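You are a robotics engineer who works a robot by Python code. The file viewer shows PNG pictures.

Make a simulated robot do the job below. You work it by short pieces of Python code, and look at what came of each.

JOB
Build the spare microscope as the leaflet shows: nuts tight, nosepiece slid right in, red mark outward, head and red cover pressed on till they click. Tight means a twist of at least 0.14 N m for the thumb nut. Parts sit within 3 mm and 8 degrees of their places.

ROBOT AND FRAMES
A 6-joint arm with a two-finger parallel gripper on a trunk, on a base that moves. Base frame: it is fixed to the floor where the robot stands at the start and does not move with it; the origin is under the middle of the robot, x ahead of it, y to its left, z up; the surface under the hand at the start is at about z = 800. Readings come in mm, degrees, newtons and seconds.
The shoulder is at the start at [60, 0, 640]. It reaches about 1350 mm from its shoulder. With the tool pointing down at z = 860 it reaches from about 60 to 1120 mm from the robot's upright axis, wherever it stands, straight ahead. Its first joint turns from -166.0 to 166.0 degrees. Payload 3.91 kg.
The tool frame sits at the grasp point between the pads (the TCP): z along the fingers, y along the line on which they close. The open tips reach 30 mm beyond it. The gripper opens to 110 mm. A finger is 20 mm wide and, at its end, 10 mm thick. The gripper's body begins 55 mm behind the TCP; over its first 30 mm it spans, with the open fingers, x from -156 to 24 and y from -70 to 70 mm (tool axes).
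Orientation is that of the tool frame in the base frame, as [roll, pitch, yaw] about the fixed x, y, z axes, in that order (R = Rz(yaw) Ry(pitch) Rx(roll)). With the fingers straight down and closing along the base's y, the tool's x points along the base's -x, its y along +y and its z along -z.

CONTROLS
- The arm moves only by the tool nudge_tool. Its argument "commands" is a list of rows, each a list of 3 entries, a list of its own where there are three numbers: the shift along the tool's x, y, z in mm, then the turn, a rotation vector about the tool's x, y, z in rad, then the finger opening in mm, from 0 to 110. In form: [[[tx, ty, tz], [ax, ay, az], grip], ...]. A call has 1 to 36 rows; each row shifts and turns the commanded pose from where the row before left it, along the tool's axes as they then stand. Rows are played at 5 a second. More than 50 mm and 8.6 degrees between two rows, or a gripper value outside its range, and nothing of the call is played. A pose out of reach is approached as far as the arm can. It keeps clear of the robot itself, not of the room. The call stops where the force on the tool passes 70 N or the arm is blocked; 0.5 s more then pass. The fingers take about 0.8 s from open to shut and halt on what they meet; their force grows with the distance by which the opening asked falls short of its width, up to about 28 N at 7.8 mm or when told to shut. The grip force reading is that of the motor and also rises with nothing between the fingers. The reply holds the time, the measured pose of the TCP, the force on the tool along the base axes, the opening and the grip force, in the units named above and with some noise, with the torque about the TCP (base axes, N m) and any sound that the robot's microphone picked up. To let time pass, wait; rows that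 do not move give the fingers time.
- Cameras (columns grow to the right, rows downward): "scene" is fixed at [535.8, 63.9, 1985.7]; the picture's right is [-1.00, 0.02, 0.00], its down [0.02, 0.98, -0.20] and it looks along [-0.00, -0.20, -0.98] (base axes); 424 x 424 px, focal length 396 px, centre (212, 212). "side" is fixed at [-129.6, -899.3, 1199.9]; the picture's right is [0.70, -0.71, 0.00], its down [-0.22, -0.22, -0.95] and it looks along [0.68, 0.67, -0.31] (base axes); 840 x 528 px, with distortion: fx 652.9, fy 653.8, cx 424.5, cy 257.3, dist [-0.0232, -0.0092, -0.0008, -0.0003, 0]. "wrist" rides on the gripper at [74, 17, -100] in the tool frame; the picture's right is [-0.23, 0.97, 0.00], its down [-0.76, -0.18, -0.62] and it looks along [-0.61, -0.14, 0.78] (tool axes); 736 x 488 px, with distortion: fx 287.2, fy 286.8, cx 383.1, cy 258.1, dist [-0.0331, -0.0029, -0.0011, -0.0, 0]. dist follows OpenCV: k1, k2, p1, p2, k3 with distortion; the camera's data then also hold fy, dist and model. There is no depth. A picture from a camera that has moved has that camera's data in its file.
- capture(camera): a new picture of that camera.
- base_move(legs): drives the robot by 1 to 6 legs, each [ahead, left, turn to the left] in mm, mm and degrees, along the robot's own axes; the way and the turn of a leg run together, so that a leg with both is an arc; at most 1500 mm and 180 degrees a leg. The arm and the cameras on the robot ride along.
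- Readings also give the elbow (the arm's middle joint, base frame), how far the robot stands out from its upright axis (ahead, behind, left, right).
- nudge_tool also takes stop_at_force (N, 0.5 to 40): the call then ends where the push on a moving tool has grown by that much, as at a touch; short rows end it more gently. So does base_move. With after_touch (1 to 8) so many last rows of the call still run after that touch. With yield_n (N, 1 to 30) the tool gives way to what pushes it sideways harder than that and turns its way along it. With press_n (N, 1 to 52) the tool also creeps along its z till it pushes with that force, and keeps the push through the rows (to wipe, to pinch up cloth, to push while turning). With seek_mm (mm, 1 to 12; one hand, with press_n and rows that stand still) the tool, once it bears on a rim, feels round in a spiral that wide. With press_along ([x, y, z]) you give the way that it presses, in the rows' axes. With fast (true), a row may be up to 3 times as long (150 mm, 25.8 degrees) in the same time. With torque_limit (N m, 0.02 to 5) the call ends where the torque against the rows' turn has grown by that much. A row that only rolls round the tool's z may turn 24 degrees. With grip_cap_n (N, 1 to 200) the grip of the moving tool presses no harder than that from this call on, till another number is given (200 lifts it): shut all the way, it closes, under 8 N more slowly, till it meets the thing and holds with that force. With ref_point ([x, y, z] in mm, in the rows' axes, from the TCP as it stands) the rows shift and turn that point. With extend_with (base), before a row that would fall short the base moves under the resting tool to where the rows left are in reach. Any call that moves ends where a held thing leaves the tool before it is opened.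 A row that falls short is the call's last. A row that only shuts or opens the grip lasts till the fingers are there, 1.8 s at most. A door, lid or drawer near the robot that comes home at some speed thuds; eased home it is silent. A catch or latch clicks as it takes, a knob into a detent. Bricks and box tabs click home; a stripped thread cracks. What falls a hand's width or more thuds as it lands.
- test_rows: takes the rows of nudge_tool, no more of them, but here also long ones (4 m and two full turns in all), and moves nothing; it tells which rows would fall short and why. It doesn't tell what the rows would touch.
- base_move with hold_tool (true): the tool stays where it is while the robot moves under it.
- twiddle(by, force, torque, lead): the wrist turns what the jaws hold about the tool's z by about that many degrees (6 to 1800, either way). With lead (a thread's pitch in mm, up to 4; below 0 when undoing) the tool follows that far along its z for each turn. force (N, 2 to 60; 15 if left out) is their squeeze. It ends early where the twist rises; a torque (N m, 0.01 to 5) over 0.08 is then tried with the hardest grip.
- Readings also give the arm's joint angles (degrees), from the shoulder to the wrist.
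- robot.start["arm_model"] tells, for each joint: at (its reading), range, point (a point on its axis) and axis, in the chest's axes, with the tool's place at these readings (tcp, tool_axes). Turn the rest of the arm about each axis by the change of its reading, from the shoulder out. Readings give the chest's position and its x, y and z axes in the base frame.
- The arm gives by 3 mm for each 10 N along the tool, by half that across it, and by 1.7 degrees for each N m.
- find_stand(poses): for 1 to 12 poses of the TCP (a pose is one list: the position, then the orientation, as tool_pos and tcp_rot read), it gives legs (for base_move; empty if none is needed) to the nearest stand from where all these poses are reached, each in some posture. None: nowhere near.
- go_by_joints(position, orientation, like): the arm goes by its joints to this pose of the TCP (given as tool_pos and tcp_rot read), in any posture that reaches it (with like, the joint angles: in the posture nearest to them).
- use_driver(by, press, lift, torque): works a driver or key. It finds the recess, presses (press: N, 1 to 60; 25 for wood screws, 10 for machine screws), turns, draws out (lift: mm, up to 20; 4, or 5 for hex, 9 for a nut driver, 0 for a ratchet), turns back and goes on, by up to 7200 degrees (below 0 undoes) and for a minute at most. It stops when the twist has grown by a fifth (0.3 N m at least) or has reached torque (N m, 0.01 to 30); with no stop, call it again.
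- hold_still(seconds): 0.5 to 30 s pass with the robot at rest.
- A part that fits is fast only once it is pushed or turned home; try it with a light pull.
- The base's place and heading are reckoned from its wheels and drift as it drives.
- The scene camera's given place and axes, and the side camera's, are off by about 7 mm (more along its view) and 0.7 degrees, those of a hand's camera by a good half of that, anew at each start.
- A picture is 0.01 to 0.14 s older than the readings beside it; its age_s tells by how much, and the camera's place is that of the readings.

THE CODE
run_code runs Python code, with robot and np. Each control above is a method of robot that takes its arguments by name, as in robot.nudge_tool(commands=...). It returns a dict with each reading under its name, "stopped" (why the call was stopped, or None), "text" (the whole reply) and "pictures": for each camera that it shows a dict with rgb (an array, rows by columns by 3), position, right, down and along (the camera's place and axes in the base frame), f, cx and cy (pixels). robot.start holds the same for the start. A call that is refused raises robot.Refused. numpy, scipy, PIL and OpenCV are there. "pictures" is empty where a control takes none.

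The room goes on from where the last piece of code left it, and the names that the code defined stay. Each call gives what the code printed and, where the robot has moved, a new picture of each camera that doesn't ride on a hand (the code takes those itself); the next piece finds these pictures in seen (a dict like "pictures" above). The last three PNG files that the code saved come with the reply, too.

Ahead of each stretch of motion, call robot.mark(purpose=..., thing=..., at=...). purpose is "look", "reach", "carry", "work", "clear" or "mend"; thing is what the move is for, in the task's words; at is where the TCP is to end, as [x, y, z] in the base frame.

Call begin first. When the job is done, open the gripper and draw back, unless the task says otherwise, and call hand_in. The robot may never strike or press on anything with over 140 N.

Request:
begin()

```text
The code runs in /workdir/runs/start0.
t: 0.0
tool_pos: [386.3, -561.5, 1190.9]
tcp_rot: [179.8, -0.1, 179.9]
ft_force: [-0.2, -0.5, 0.5]
moment: [0.0, -0.01, 0.0]
opening: 110.1
gripper_force: 0.0
joint angles: [60.0, 7.7, 0.0, 68.2, 0.0, 103.9, -60.0]
elbow: [121.5, -111.6, 1224.1]
robot x, y, heading: [0.9, 0.8, 0.1]
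stands out: [544.0, 305.0, 305.0, 632.0]
chest position: [61.7, -1.4, 639.4]
chest axes: [[1.0, 0.0, -0.0023], [0.0, 1.0, 0.0023], [0.0023, -0.0023, 1.0]]
at 0 s; pictures: scene, side
```

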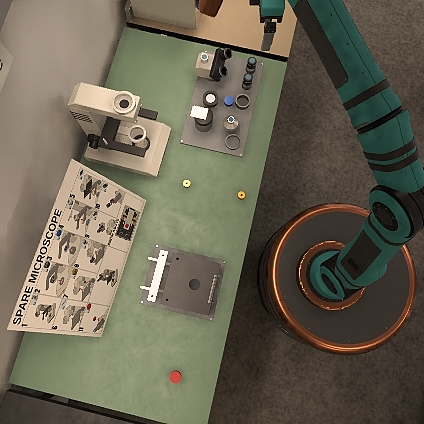

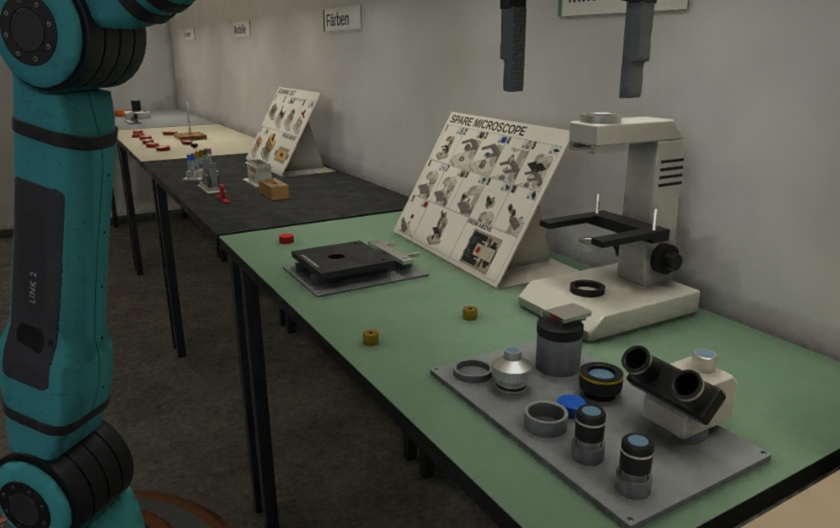

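```python
import json, cv2
from PIL import Image
print(robot.start.keys())
print(robot.start['arm_model'])
print([m for m in dir(robot) if not m.startswith('_')])
for k,p in robot.start['pictures'].items():
    print(k,{a:(b if a!='rgb' else b.shape) for a,b in p.items()})
r=robot.capture(camera='wrist')
print(r['text'])
w=r['pictures']['wrist']
print({a:(b if a!='rgb' else b.shape) for a,b in w.items()})
Image.fromarray(w['rgb']).resize((1472,976),Image.LANCZOS).save('w0.png')
Image.fromarray(robot.start['pictures']['scene']['rgb']).resize((1272,1272),Image.LANCZOS).save('s0.png')
Image.fromarray(robot.start['pictures']['side']['rgb']).resize((1680,1056),Image.LANCZOS).save('d0.png')
```

```text
dict_keys(['stopped', 'text', 't', 'tool_pos', 'tcp_rot', 'ft_force', 'moment', 'opening', 'gripper_force', 'joint angles', 'elbow', 'robot x, y, heading', 'stands out', 'chest position', 'chest axes', 'pictures', 'arm_model'])
{'at': [59.96, 7.74, 0.0, 68.22, 0.03, 103.94, -59.96], 'range': [[-164.0, 164.0], [-84.0, 118.0], [0.0, 0.0], [2.0, 147.0], [-164.0, 164.0], [-115.0, 115.0], [-172.0, 172.0]], 'point': [[-1.1, 1.1, -149.3], [-1.5, 1.5, 0.7], [10.1, -18.9, 177.0], [60.1, -106.0, 582.2], [139.3, -243.1, 670.1], [319.8, -555.4, 761.5], [320.1, -555.6, 691.5]], 'axis': [[0.0023, -0.0023, -1.0], [0.8657, 0.5006, 0.0008], [0.0, 0.0, 0.0], [0.8657, 0.5006, 0.0008], [0.4851, -0.8393, 0.2457], [0.8656, 0.5007, 0.0013], [0.0036, -0.0037, -1.0]], 'slides': [False, False, False, False, False, False, False], 'tcp': [320.6, -556.1, 556.5], 'tool_axes': [[-1.0, 0.0, -0.0036], [0.0, 1.0, -0.0037], [0.0036, -0.0037, -1.0]]}
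['Refused', 'start']
scene {'position': array([ 535.8,   63.9, 1985.7]), 'right': array([-0.9999,  0.0157,  0.    ]), 'down': array([ 0.0154,  0.9788, -0.2042]), 'along': array([-0.0032, -0.2042, -0.9789]), 'f': 396.4, 'cx': 212.0, 'cy': 212.0, 'age_s': 0.079, 'rgb': (424, 424, 3)}
wrist {'position': array([ 310.9, -543.9, 1292.1]), 'right': array([0.2288, 0.9735, 0.0012]), 'down': array([ 0.7622, -0.1799,  0.6218]), 'along': array([ 0.6055, -0.1413, -0.7832]), 'f': 287.2, 'cx': 383.1, 'cy': 258.1, 'fy': 286.8, 'dist': array([-0.0331, -0.0029, -0.0011, -0.    ,  0.    ]), 'model': 'radial', 'age_s': 0.046, 'rgb': (488, 736, 3)}
side {'position': array([-129.6, -899.3, 1199.9]), 'right': array([ 0.7038, -0.7104,  0.    ]), 'down': array([-0.2185, -0.2164, -0.9515]), 'along': array([ 0.676 ,  0.6697, -0.3075]), 'f': 652.9, 'cx': 424.5, 'cy': 257.3, 'fy': 653.8, 'dist': array([-0.0232, -0.0092, -0.0008, -0.0003,  0.    ]), 'model': 'radial', 'age_s': 0.128, 'rgb': (528, 840, 3)}
taken
{'position': array([ 310.9, -543.9, 1292.1]), 'right': array([0.2288, 0.9735, 0.0012]), 'down': array([ 0.7622, -0.1799,  0.6218]), 'along': array([ 0.6055, -0.1413, -0.7832]), 'f': 287.2, 'cx': 383.1, 'cy': 258.1, 'fy': 286.8, 'dist': array([-0.0331, -0.0029, -0.0011, -0.    ,  0.    ]), 'model': 'radial', 'age_s': 0.046, 'rgb': (488, 736, 3)}
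at 0 s; pictures: w0.png, s0.png, d0.png
```

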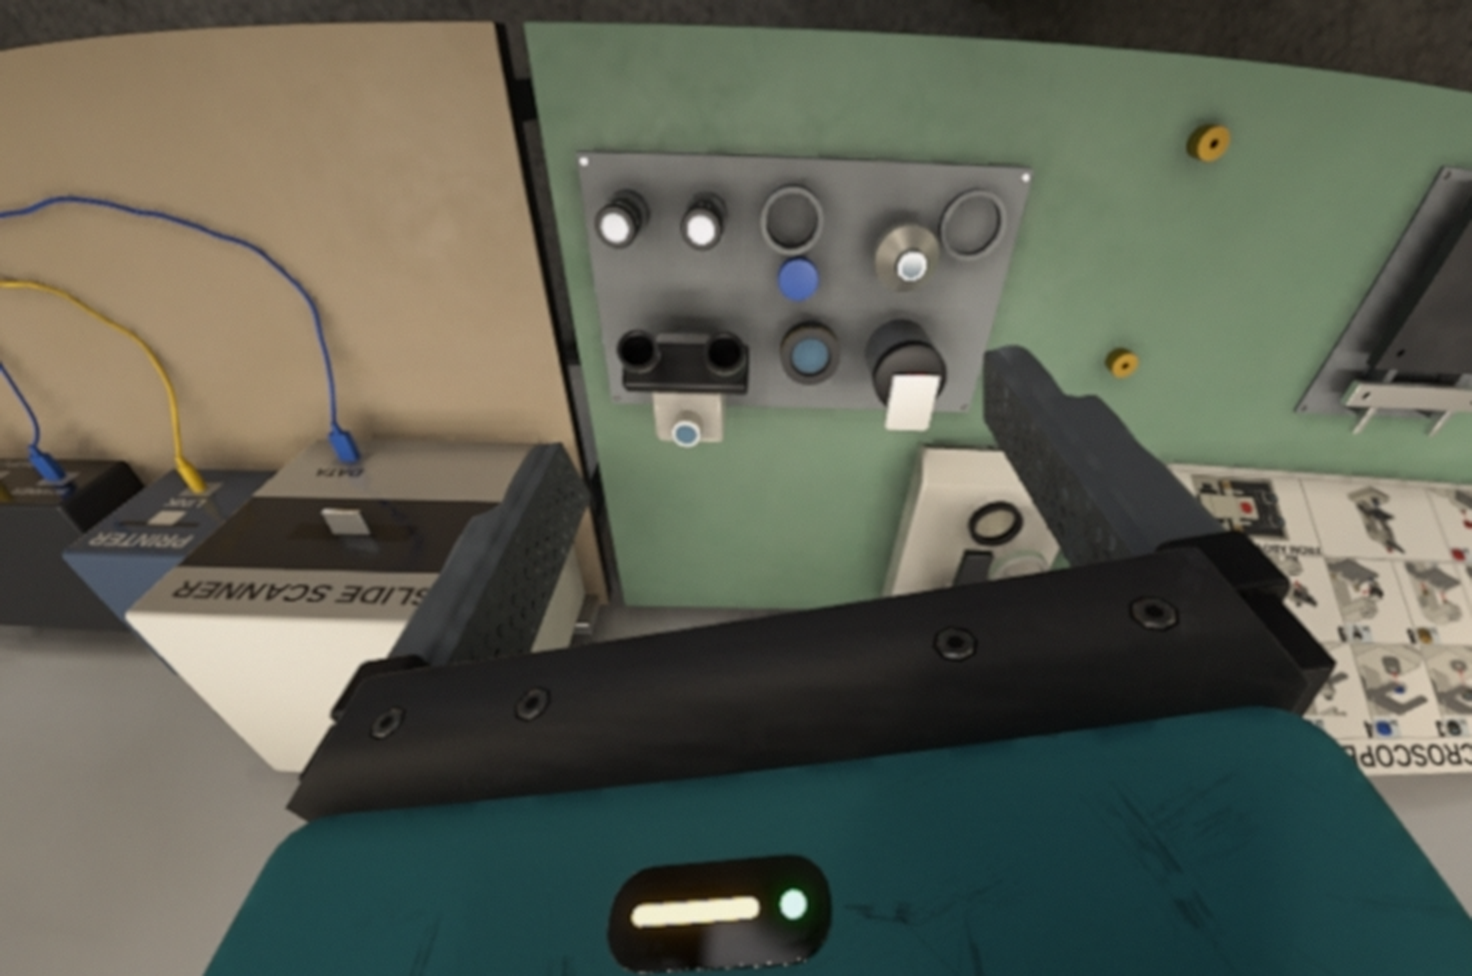

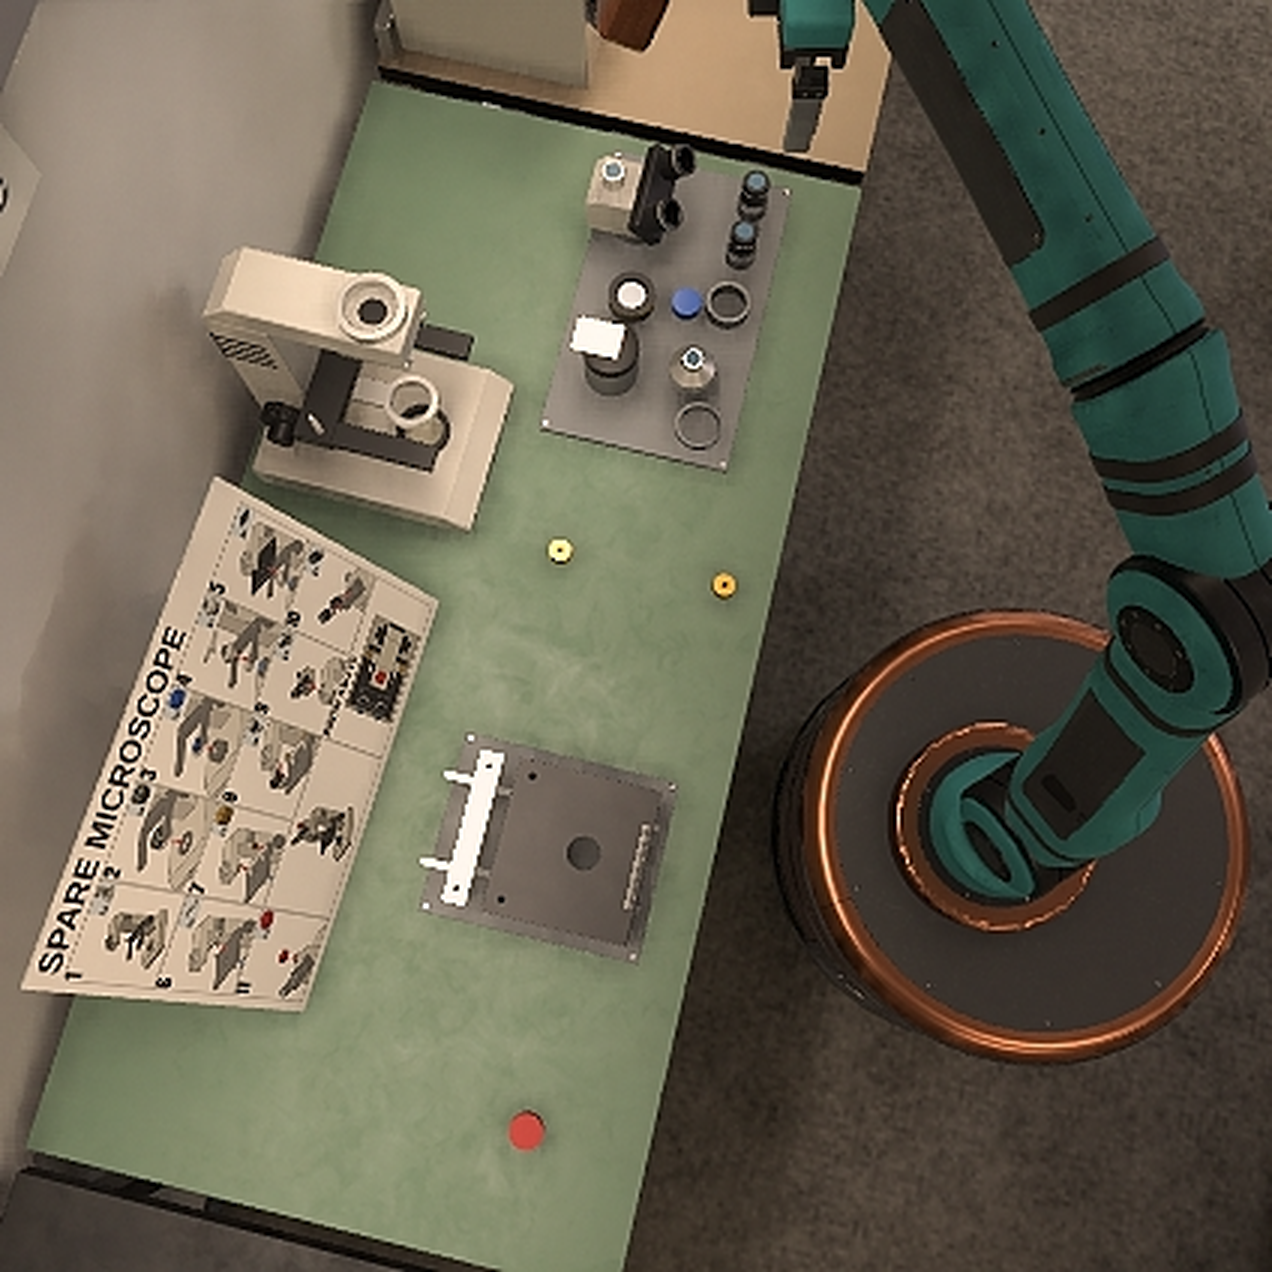

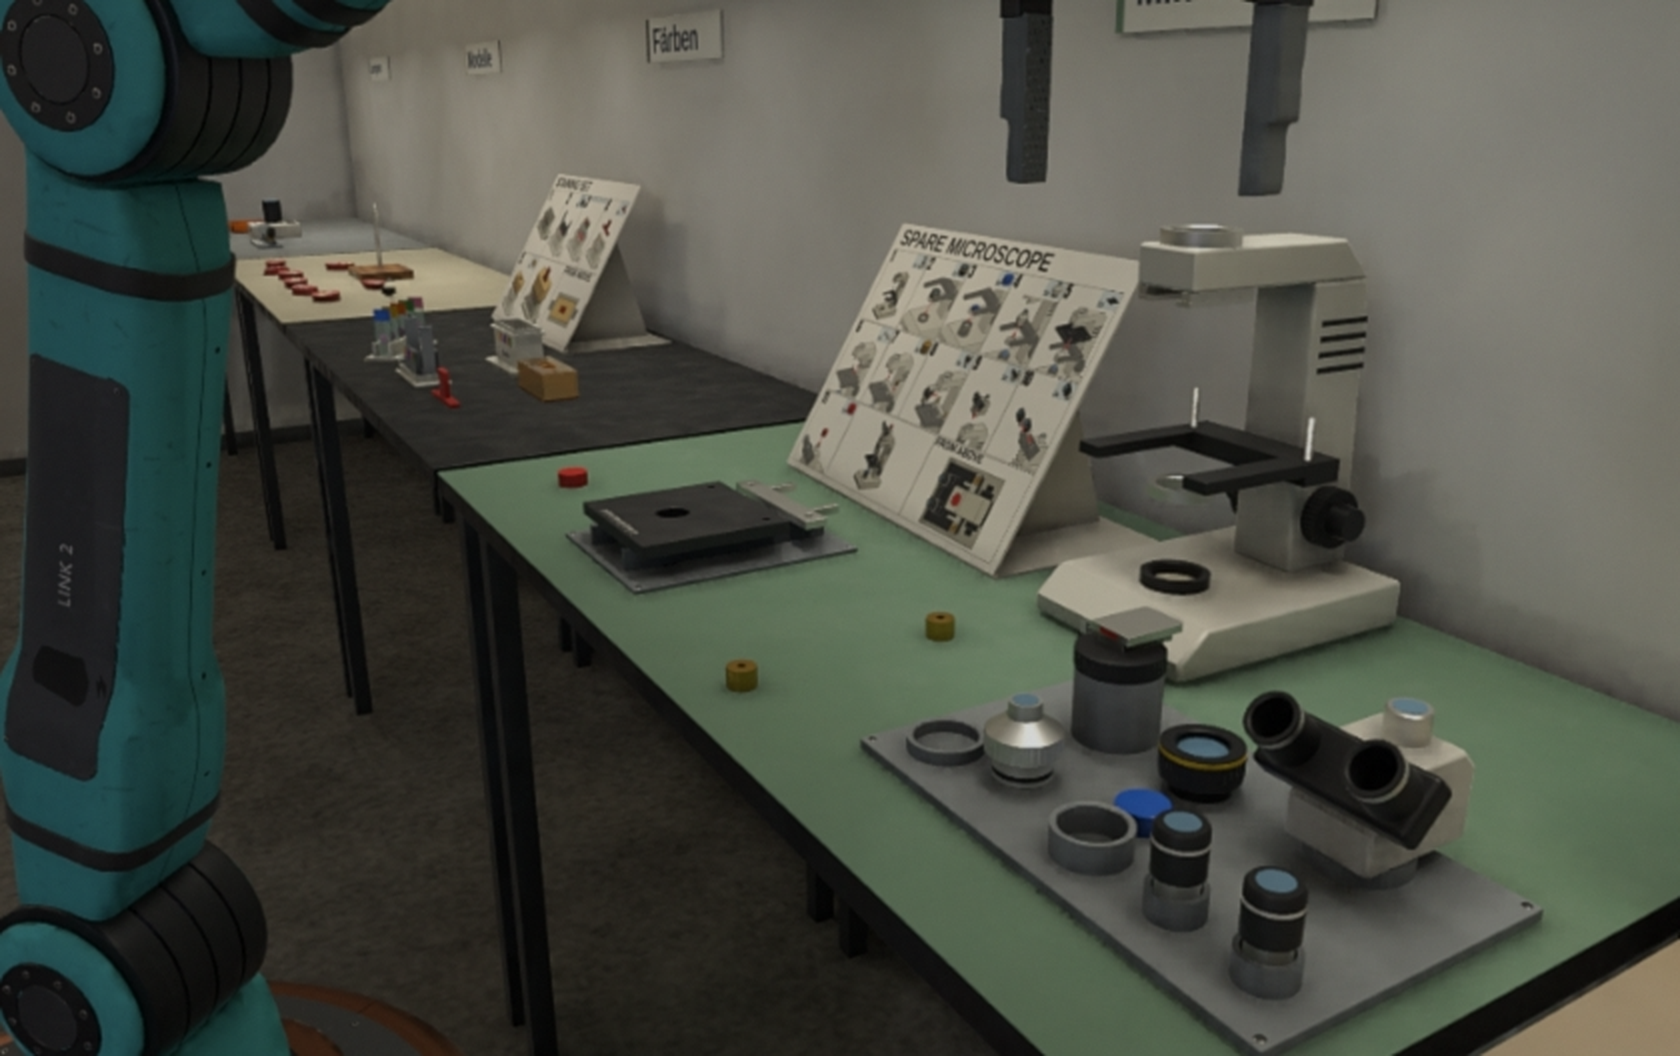

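```python
from scipy.spatial.transform import Rotation as Rot
import time
def avgcap(cam,n=8):
    ps=[robot.capture(camera=cam)['pictures'][cam] for i in range(n)]
    p=dict(ps[-1]); p['rgb']=np.mean([q['rgb'].astype(float) for q in ps],0).round().astype(np.uint8)
    for k in ['position','right','down','along']:
        p[k]=np.mean([q[k] for q in ps],0)
    return p
def Kof(p): return np.array([[p['f'],0,p['cx']],[0,p.get('fy',p['f']),p['cy']],[0,0,1.]])
def Dof(p): return np.array(p.get('dist',np.zeros(5)),float)
def Rof(p):
    M=np.array([p['right'],p['down'],p['along']],float); u,s,vt=np.linalg.svd(M); return u@vt
def proj(p,X):
    X=np.atleast_2d(np.array(X,float)); c=(X-p['position'])@Rof(p).T
    uv,_=cv2.projectPoints(c.reshape(-1,1,3),np.zeros(3),np.zeros(3),Kof(p),Dof(p)); return uv.reshape(-1,2)
def ray(p,uv):
    uv=np.array(uv,float).reshape(-1,1,2)
    n=cv2.undistortPointsIter(uv,Kof(p),Dof(p),None,None,(cv2.TERM_CRITERIA_COUNT|cv2.TERM_CRITERIA_EPS,100,1e-9)).reshape(-1,2)
    d=np.c_[n,np.ones(len(n))]@Rof(p); return d/np.linalg.norm(d,axis=1)[:,None]
def onz(p,uv,z):
    d=ray(p,uv); t=(z-p['position'][2])/d[:,2]; return (p['position']+d*t[:,None]).squeeze()
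def tri(obs):
    A=np.zeros((3,3));b=np.zeros(3)
    for p,uv in obs:
        d=ray(p,uv)[0];M=np.eye(3)-np.outer(d,d);A+=M;b+=M@p['position']
    X=np.linalg.solve(A,b)
    return X,[np.round(proj(p,X)[0]-uv,1) for p,uv in obs]
def crop(p,x0,y0,x1,y1,s,name,grid=10,gamma=1.0,pts=None):
    im=p['rgb'] if isinstance(p,dict) else p
    M=np.array([[s,0,(-x0+0.5)*s-0.5],[0,s,(-y0+0.5)*s-0.5]],float)
    o=cv2.warpAffine(im,M,(int((x1-x0)*s),int((y1-y0)*s)),flags=cv2.INTER_CUBIC)
    if gamma!=1: o=(255*(o/255.)**gamma).astype(np.uint8)
    o=np.ascontiguousarray(o)
    if grid:
        for x in range(int(np.ceil(x0/grid))*grid,x1,grid):
            X=int(round((x-x0+0.5)*s-0.5)); cv2.line(o,(X,0),(X,8),(255,255,0),1); cv2.putText(o,str(x),(X-12,20),0,0.38,(255,255,0),1)
            for y in range(int(np.ceil(y0/grid))*grid,y1,grid):
                Y=int(round((y-y0+0.5)*s-0.5)); cv2.circle(o,(X,Y),1,(255,255,0),-1)
        for y in range(int(np.ceil(y0/grid))*grid,y1,grid):
            Y=int(round((y-y0+0.5)*s-0.5)); cv2.line(o,(0,Y),(8,Y),(255,255,0),1); cv2.putText(o,str(y),(10,Y+4),0,0.38,(255,255,0),1)
    if pts is not None:
        for u,v in np.atleast_2d(pts):
            if abs(u)<5000 and abs(v)<5000: cv2.circle(o,(int(round((u-x0+0.5)*s-0.5)),int(round((v-y0+0.5)*s-0.5))),1,(255,0,255),-1)
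    if name: Image.fromarray(o).save(name)
    return o
S0=avgcap('scene',16); D0=avgcap('side',16); W0=avgcap('wrist',8)
np.set_printoptions(precision=2,suppress=True)
# leaflet corners TL,TR,BR,BL
sc=np.array([[21,990],[217,477],[439,601],[304,1011]])/3-0.33
sd=np.array([[904,224],[1150,262],[996,572],[788,461]])/2-0.25
for a,b in zip(sc,sd): print(tri([(S0,a),(D0,b)]))
for nm,p,c in [('ls.png',S0,sc),('ld.png',D0,sd)]:
    H=cv2.getPerspectiveTransform(c.astype(np.float32),np.float32([[0,0],[1400,0],[1400,1000],[0,1000]]))
    Image.fromarray(cv2.warpPerspective(p['rgb'],H,(1400,1000),flags=cv2.INTER_LANCZOS4)).save(nm)
crop(D0,410,90,790,528,3.5,'d1.png',20,0.7);
```

```text
(array([1000.65,  133.29, 1056.41]), [array([-0.3, -0.2]), array([-0.3,  0.1])])
(array([ 876.5 , -271.02, 1058.13]), [array([-0.6, -0.8]), array([-1.2,  0.6])])
(array([ 735.2 , -225.64,  794.98]), [array([-0., -0.]), array([-0.1,  0. ])])
(array([856.98, 177.6 , 794.33]), [array([0.2, 0.1]), array([ 0.2, -0. ])])
at 0 s; pictures: ls.png, ld.png, d1.png
```

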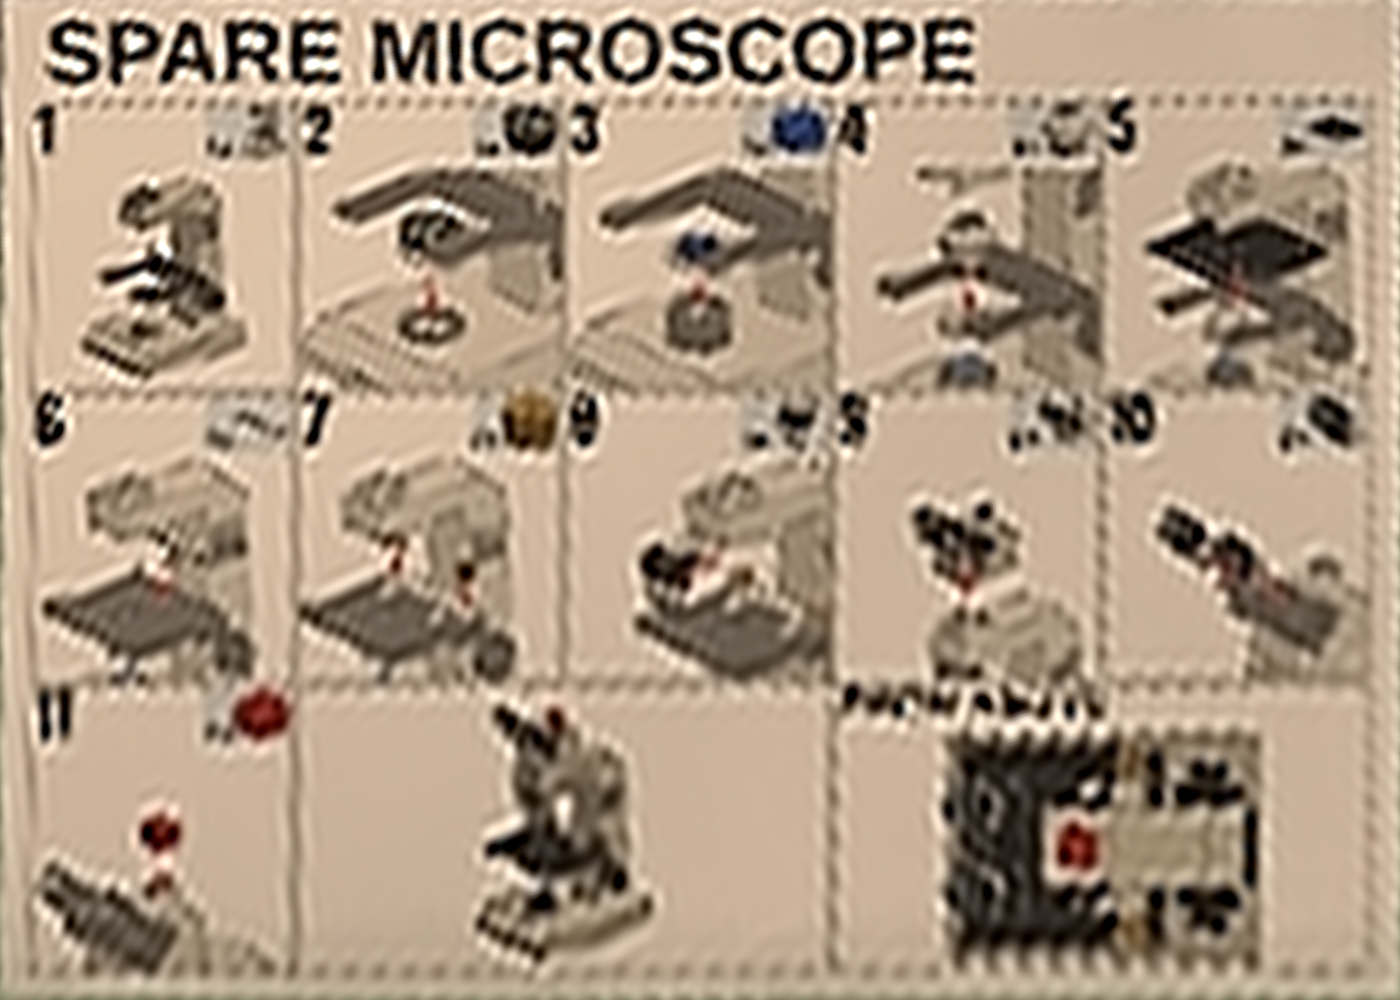

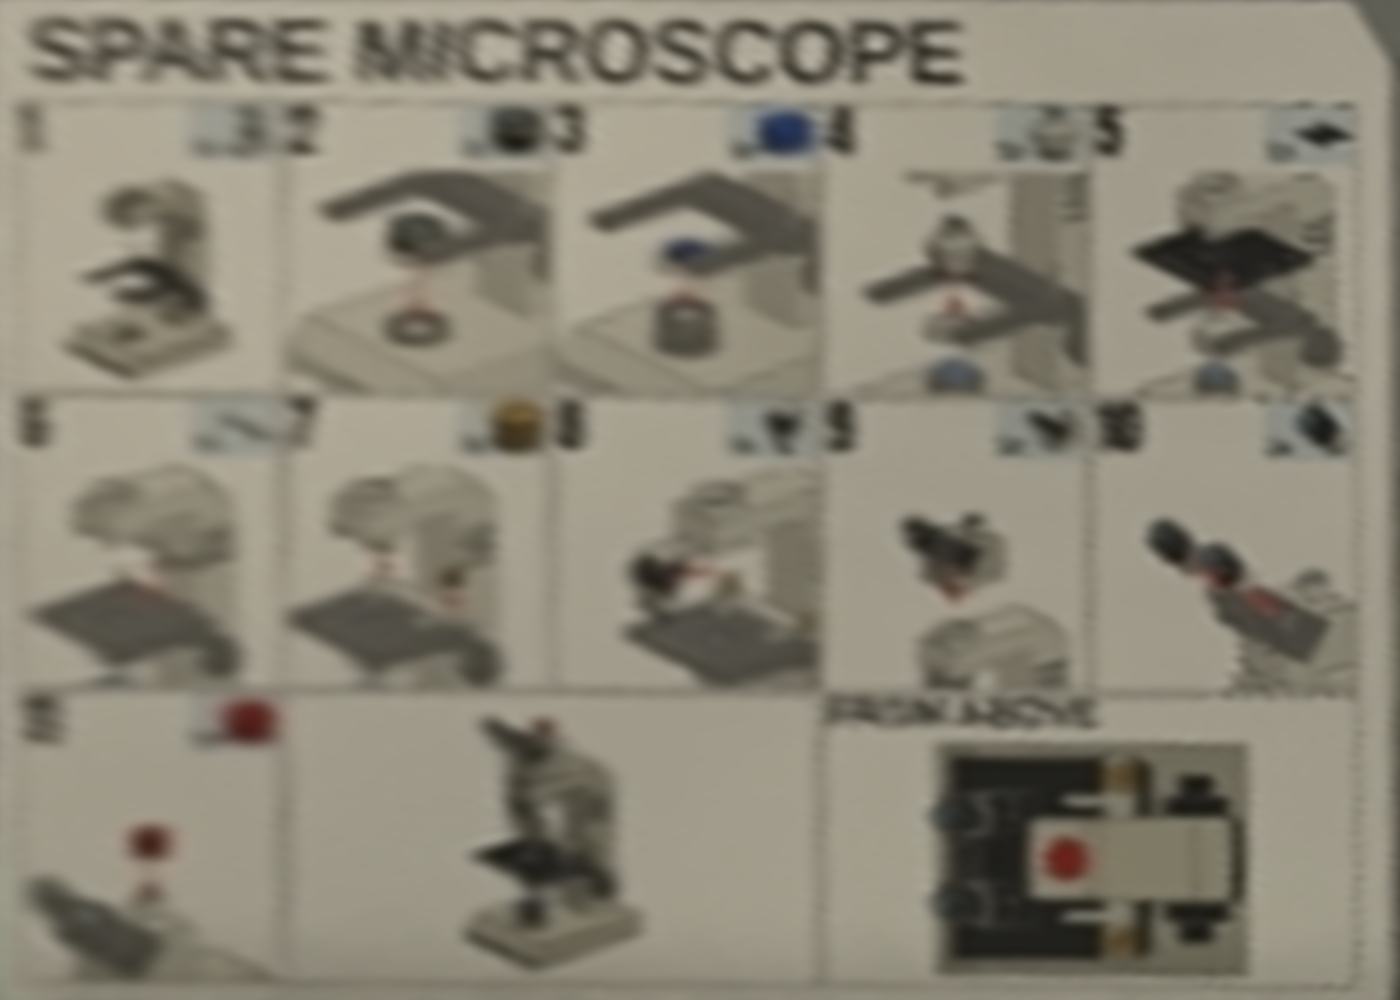

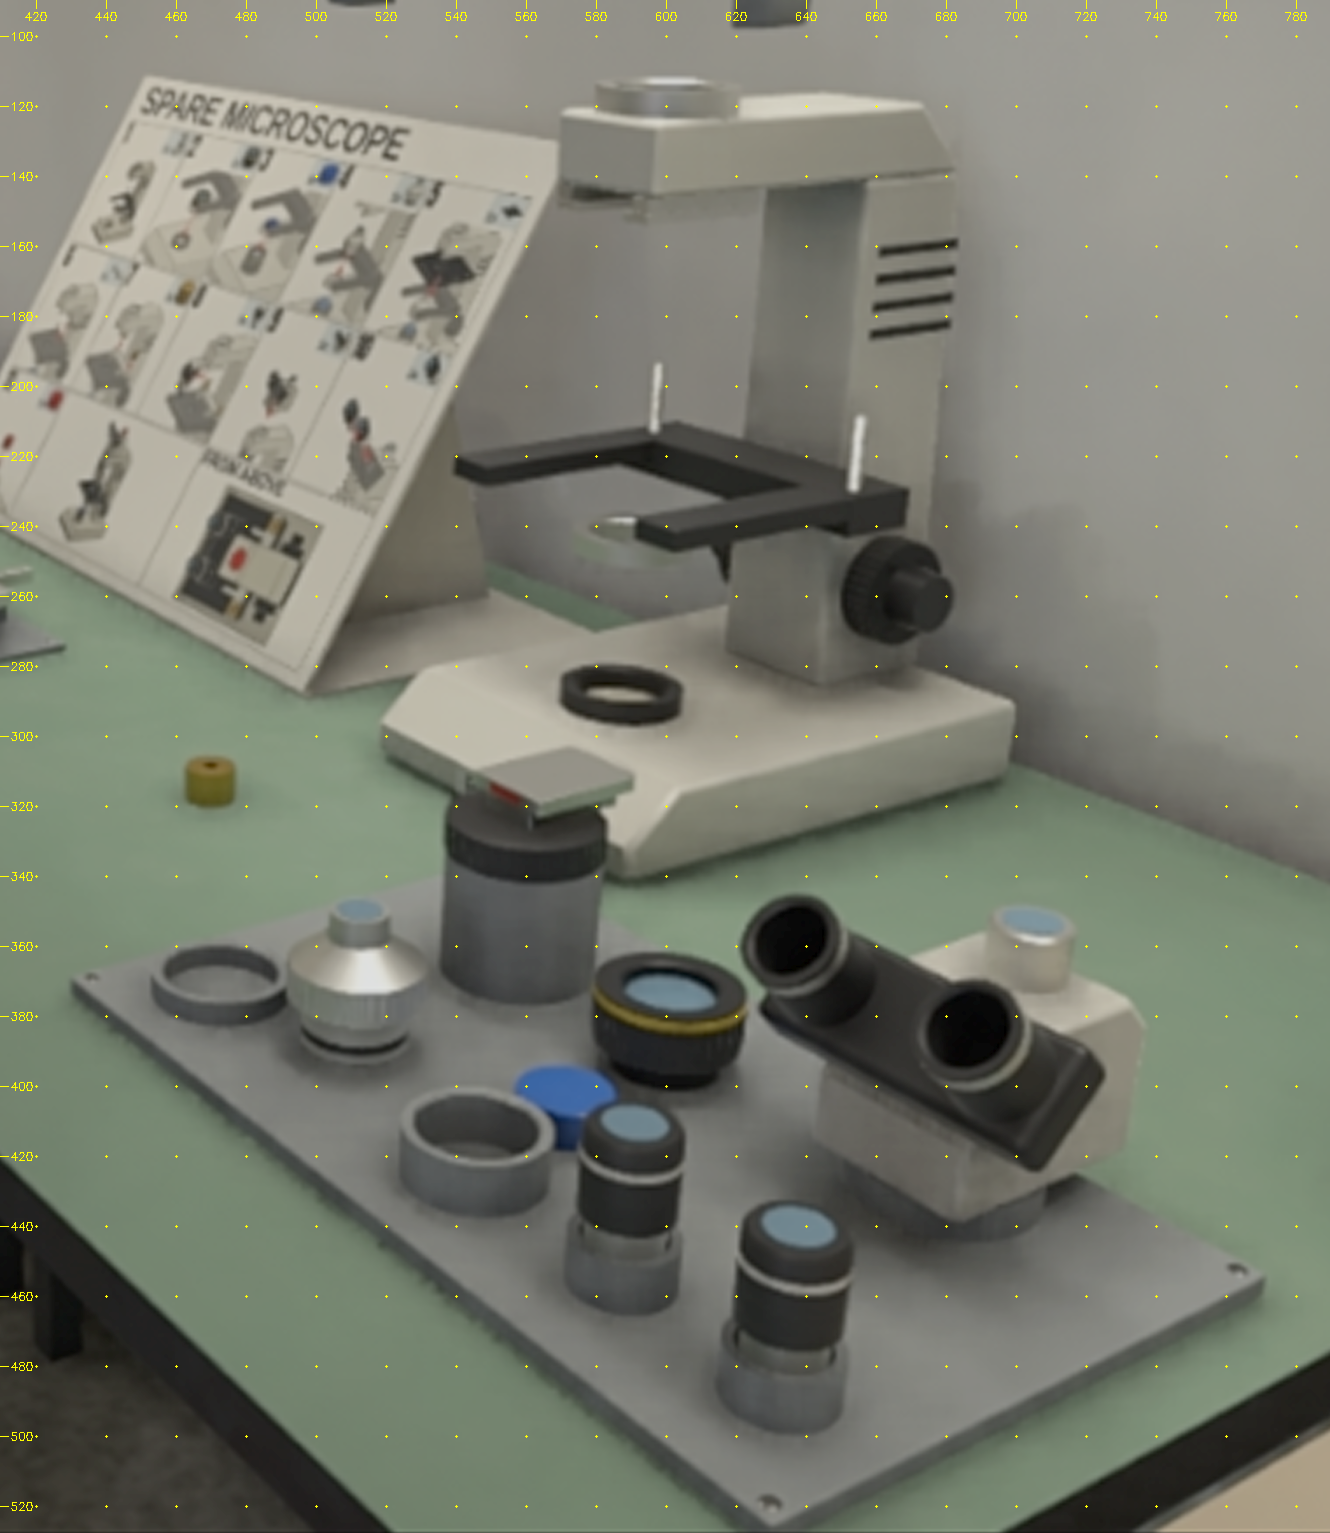

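```python
crop(S0,60,70,180,185,11,'a.png',10,0.8)
crop(D0,510,100,710,350,5.5,'b.png',10,0.7)
crop(S0,170,0,300,170,8,'c.png',10,0.7);
```

```text
at 0 s; pictures: a.png, b.png, c.png
```

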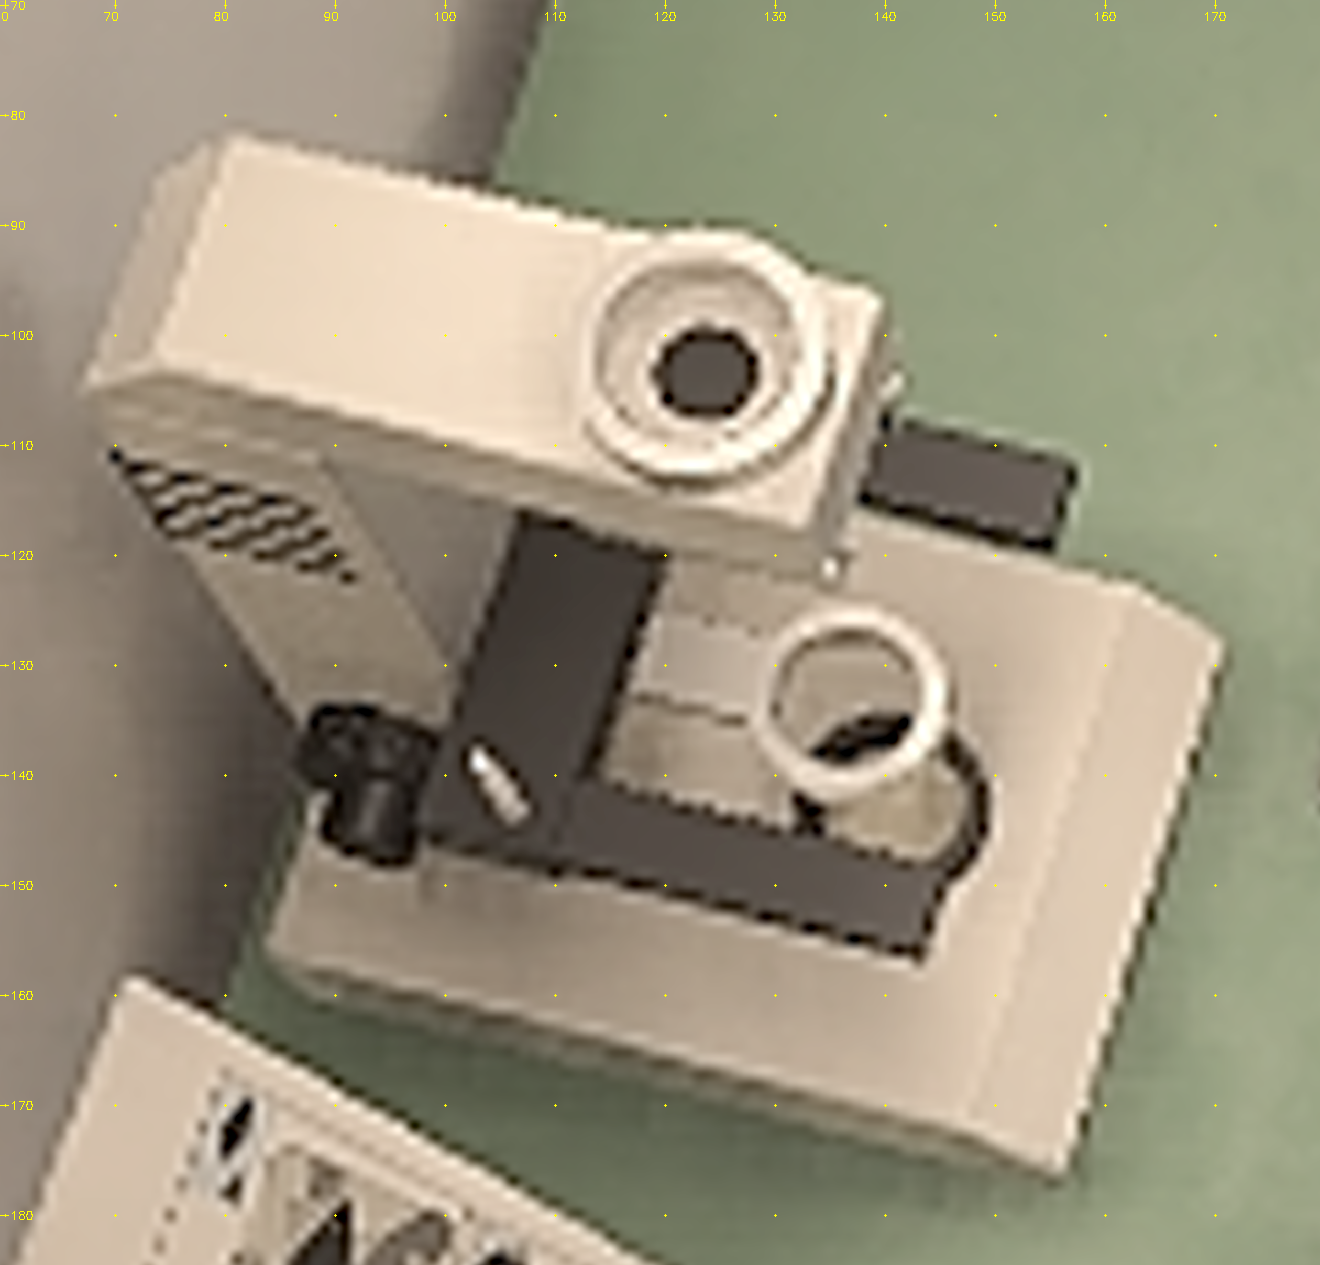

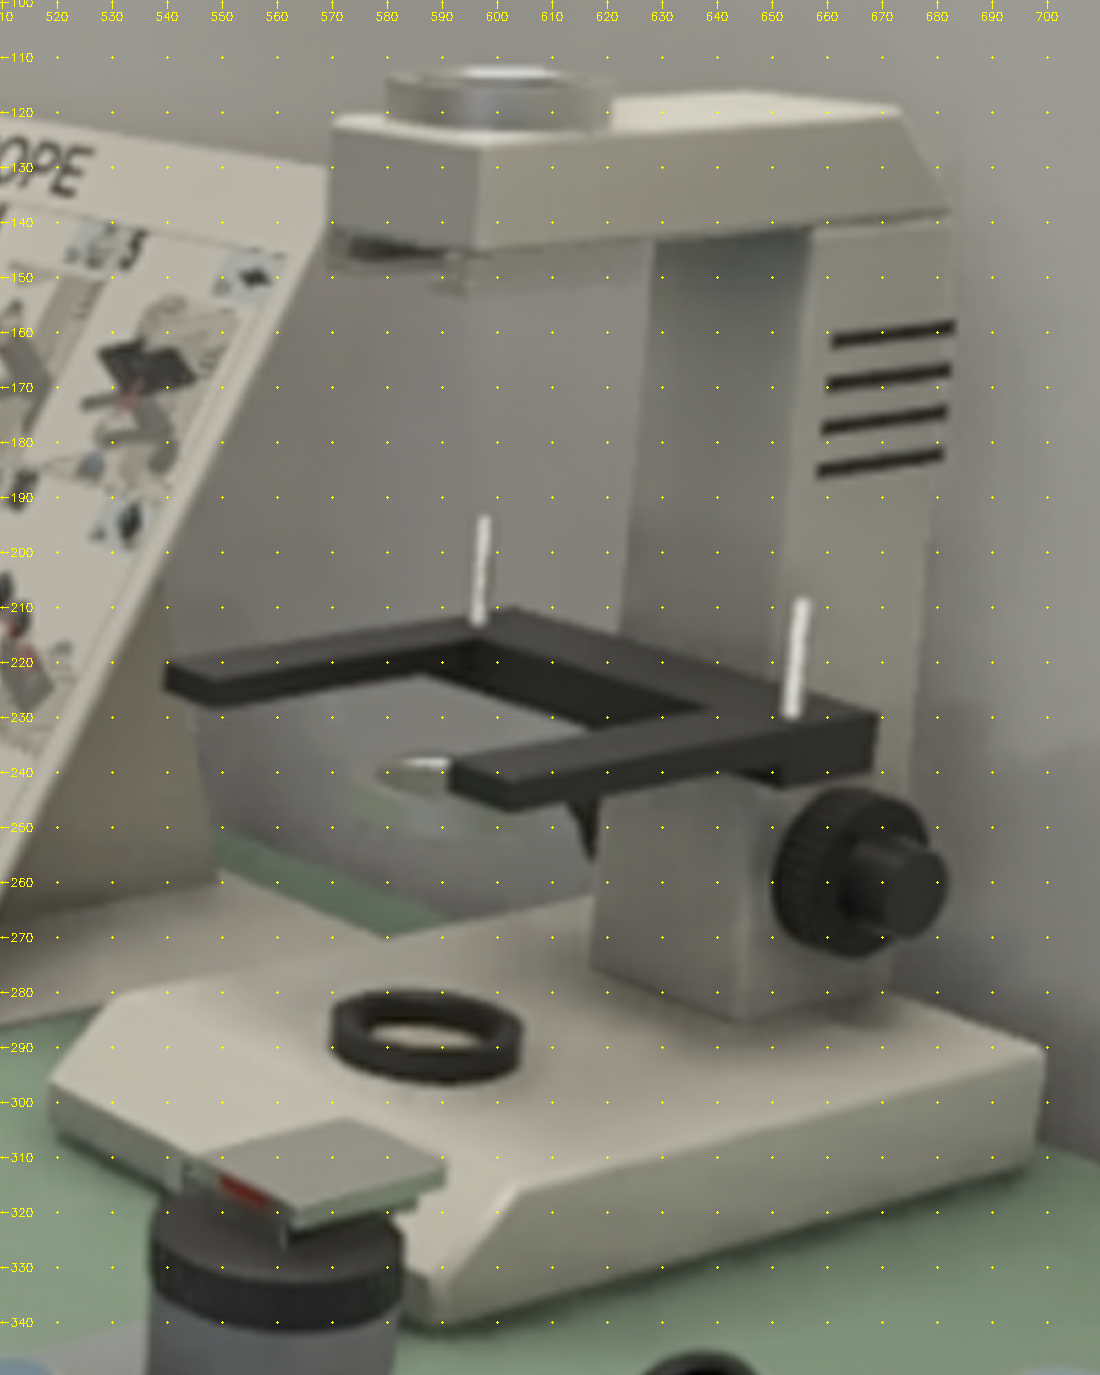

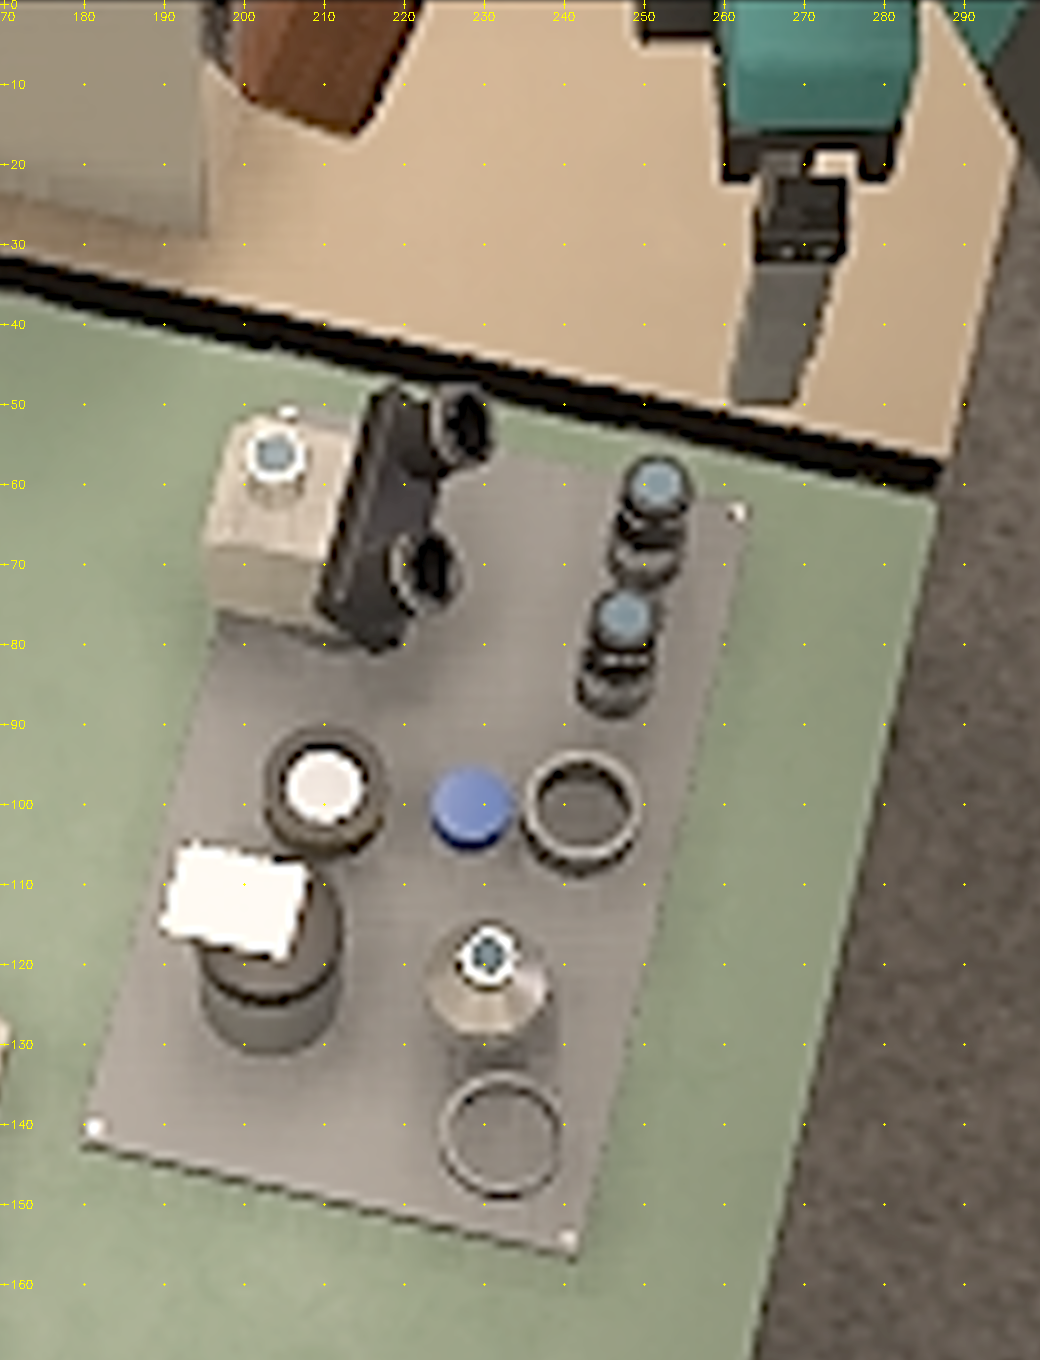

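```python
crop(W0,270,40,640,300,4,'a.png',20,0.8)
crop(D0,260,220,490,360,6,'b.png',10,0.6)
crop(S0,130,170,260,390,6,'c.png',10,0.7);
```

```text
at 0 s; pictures: a.png, b.png, c.png
```

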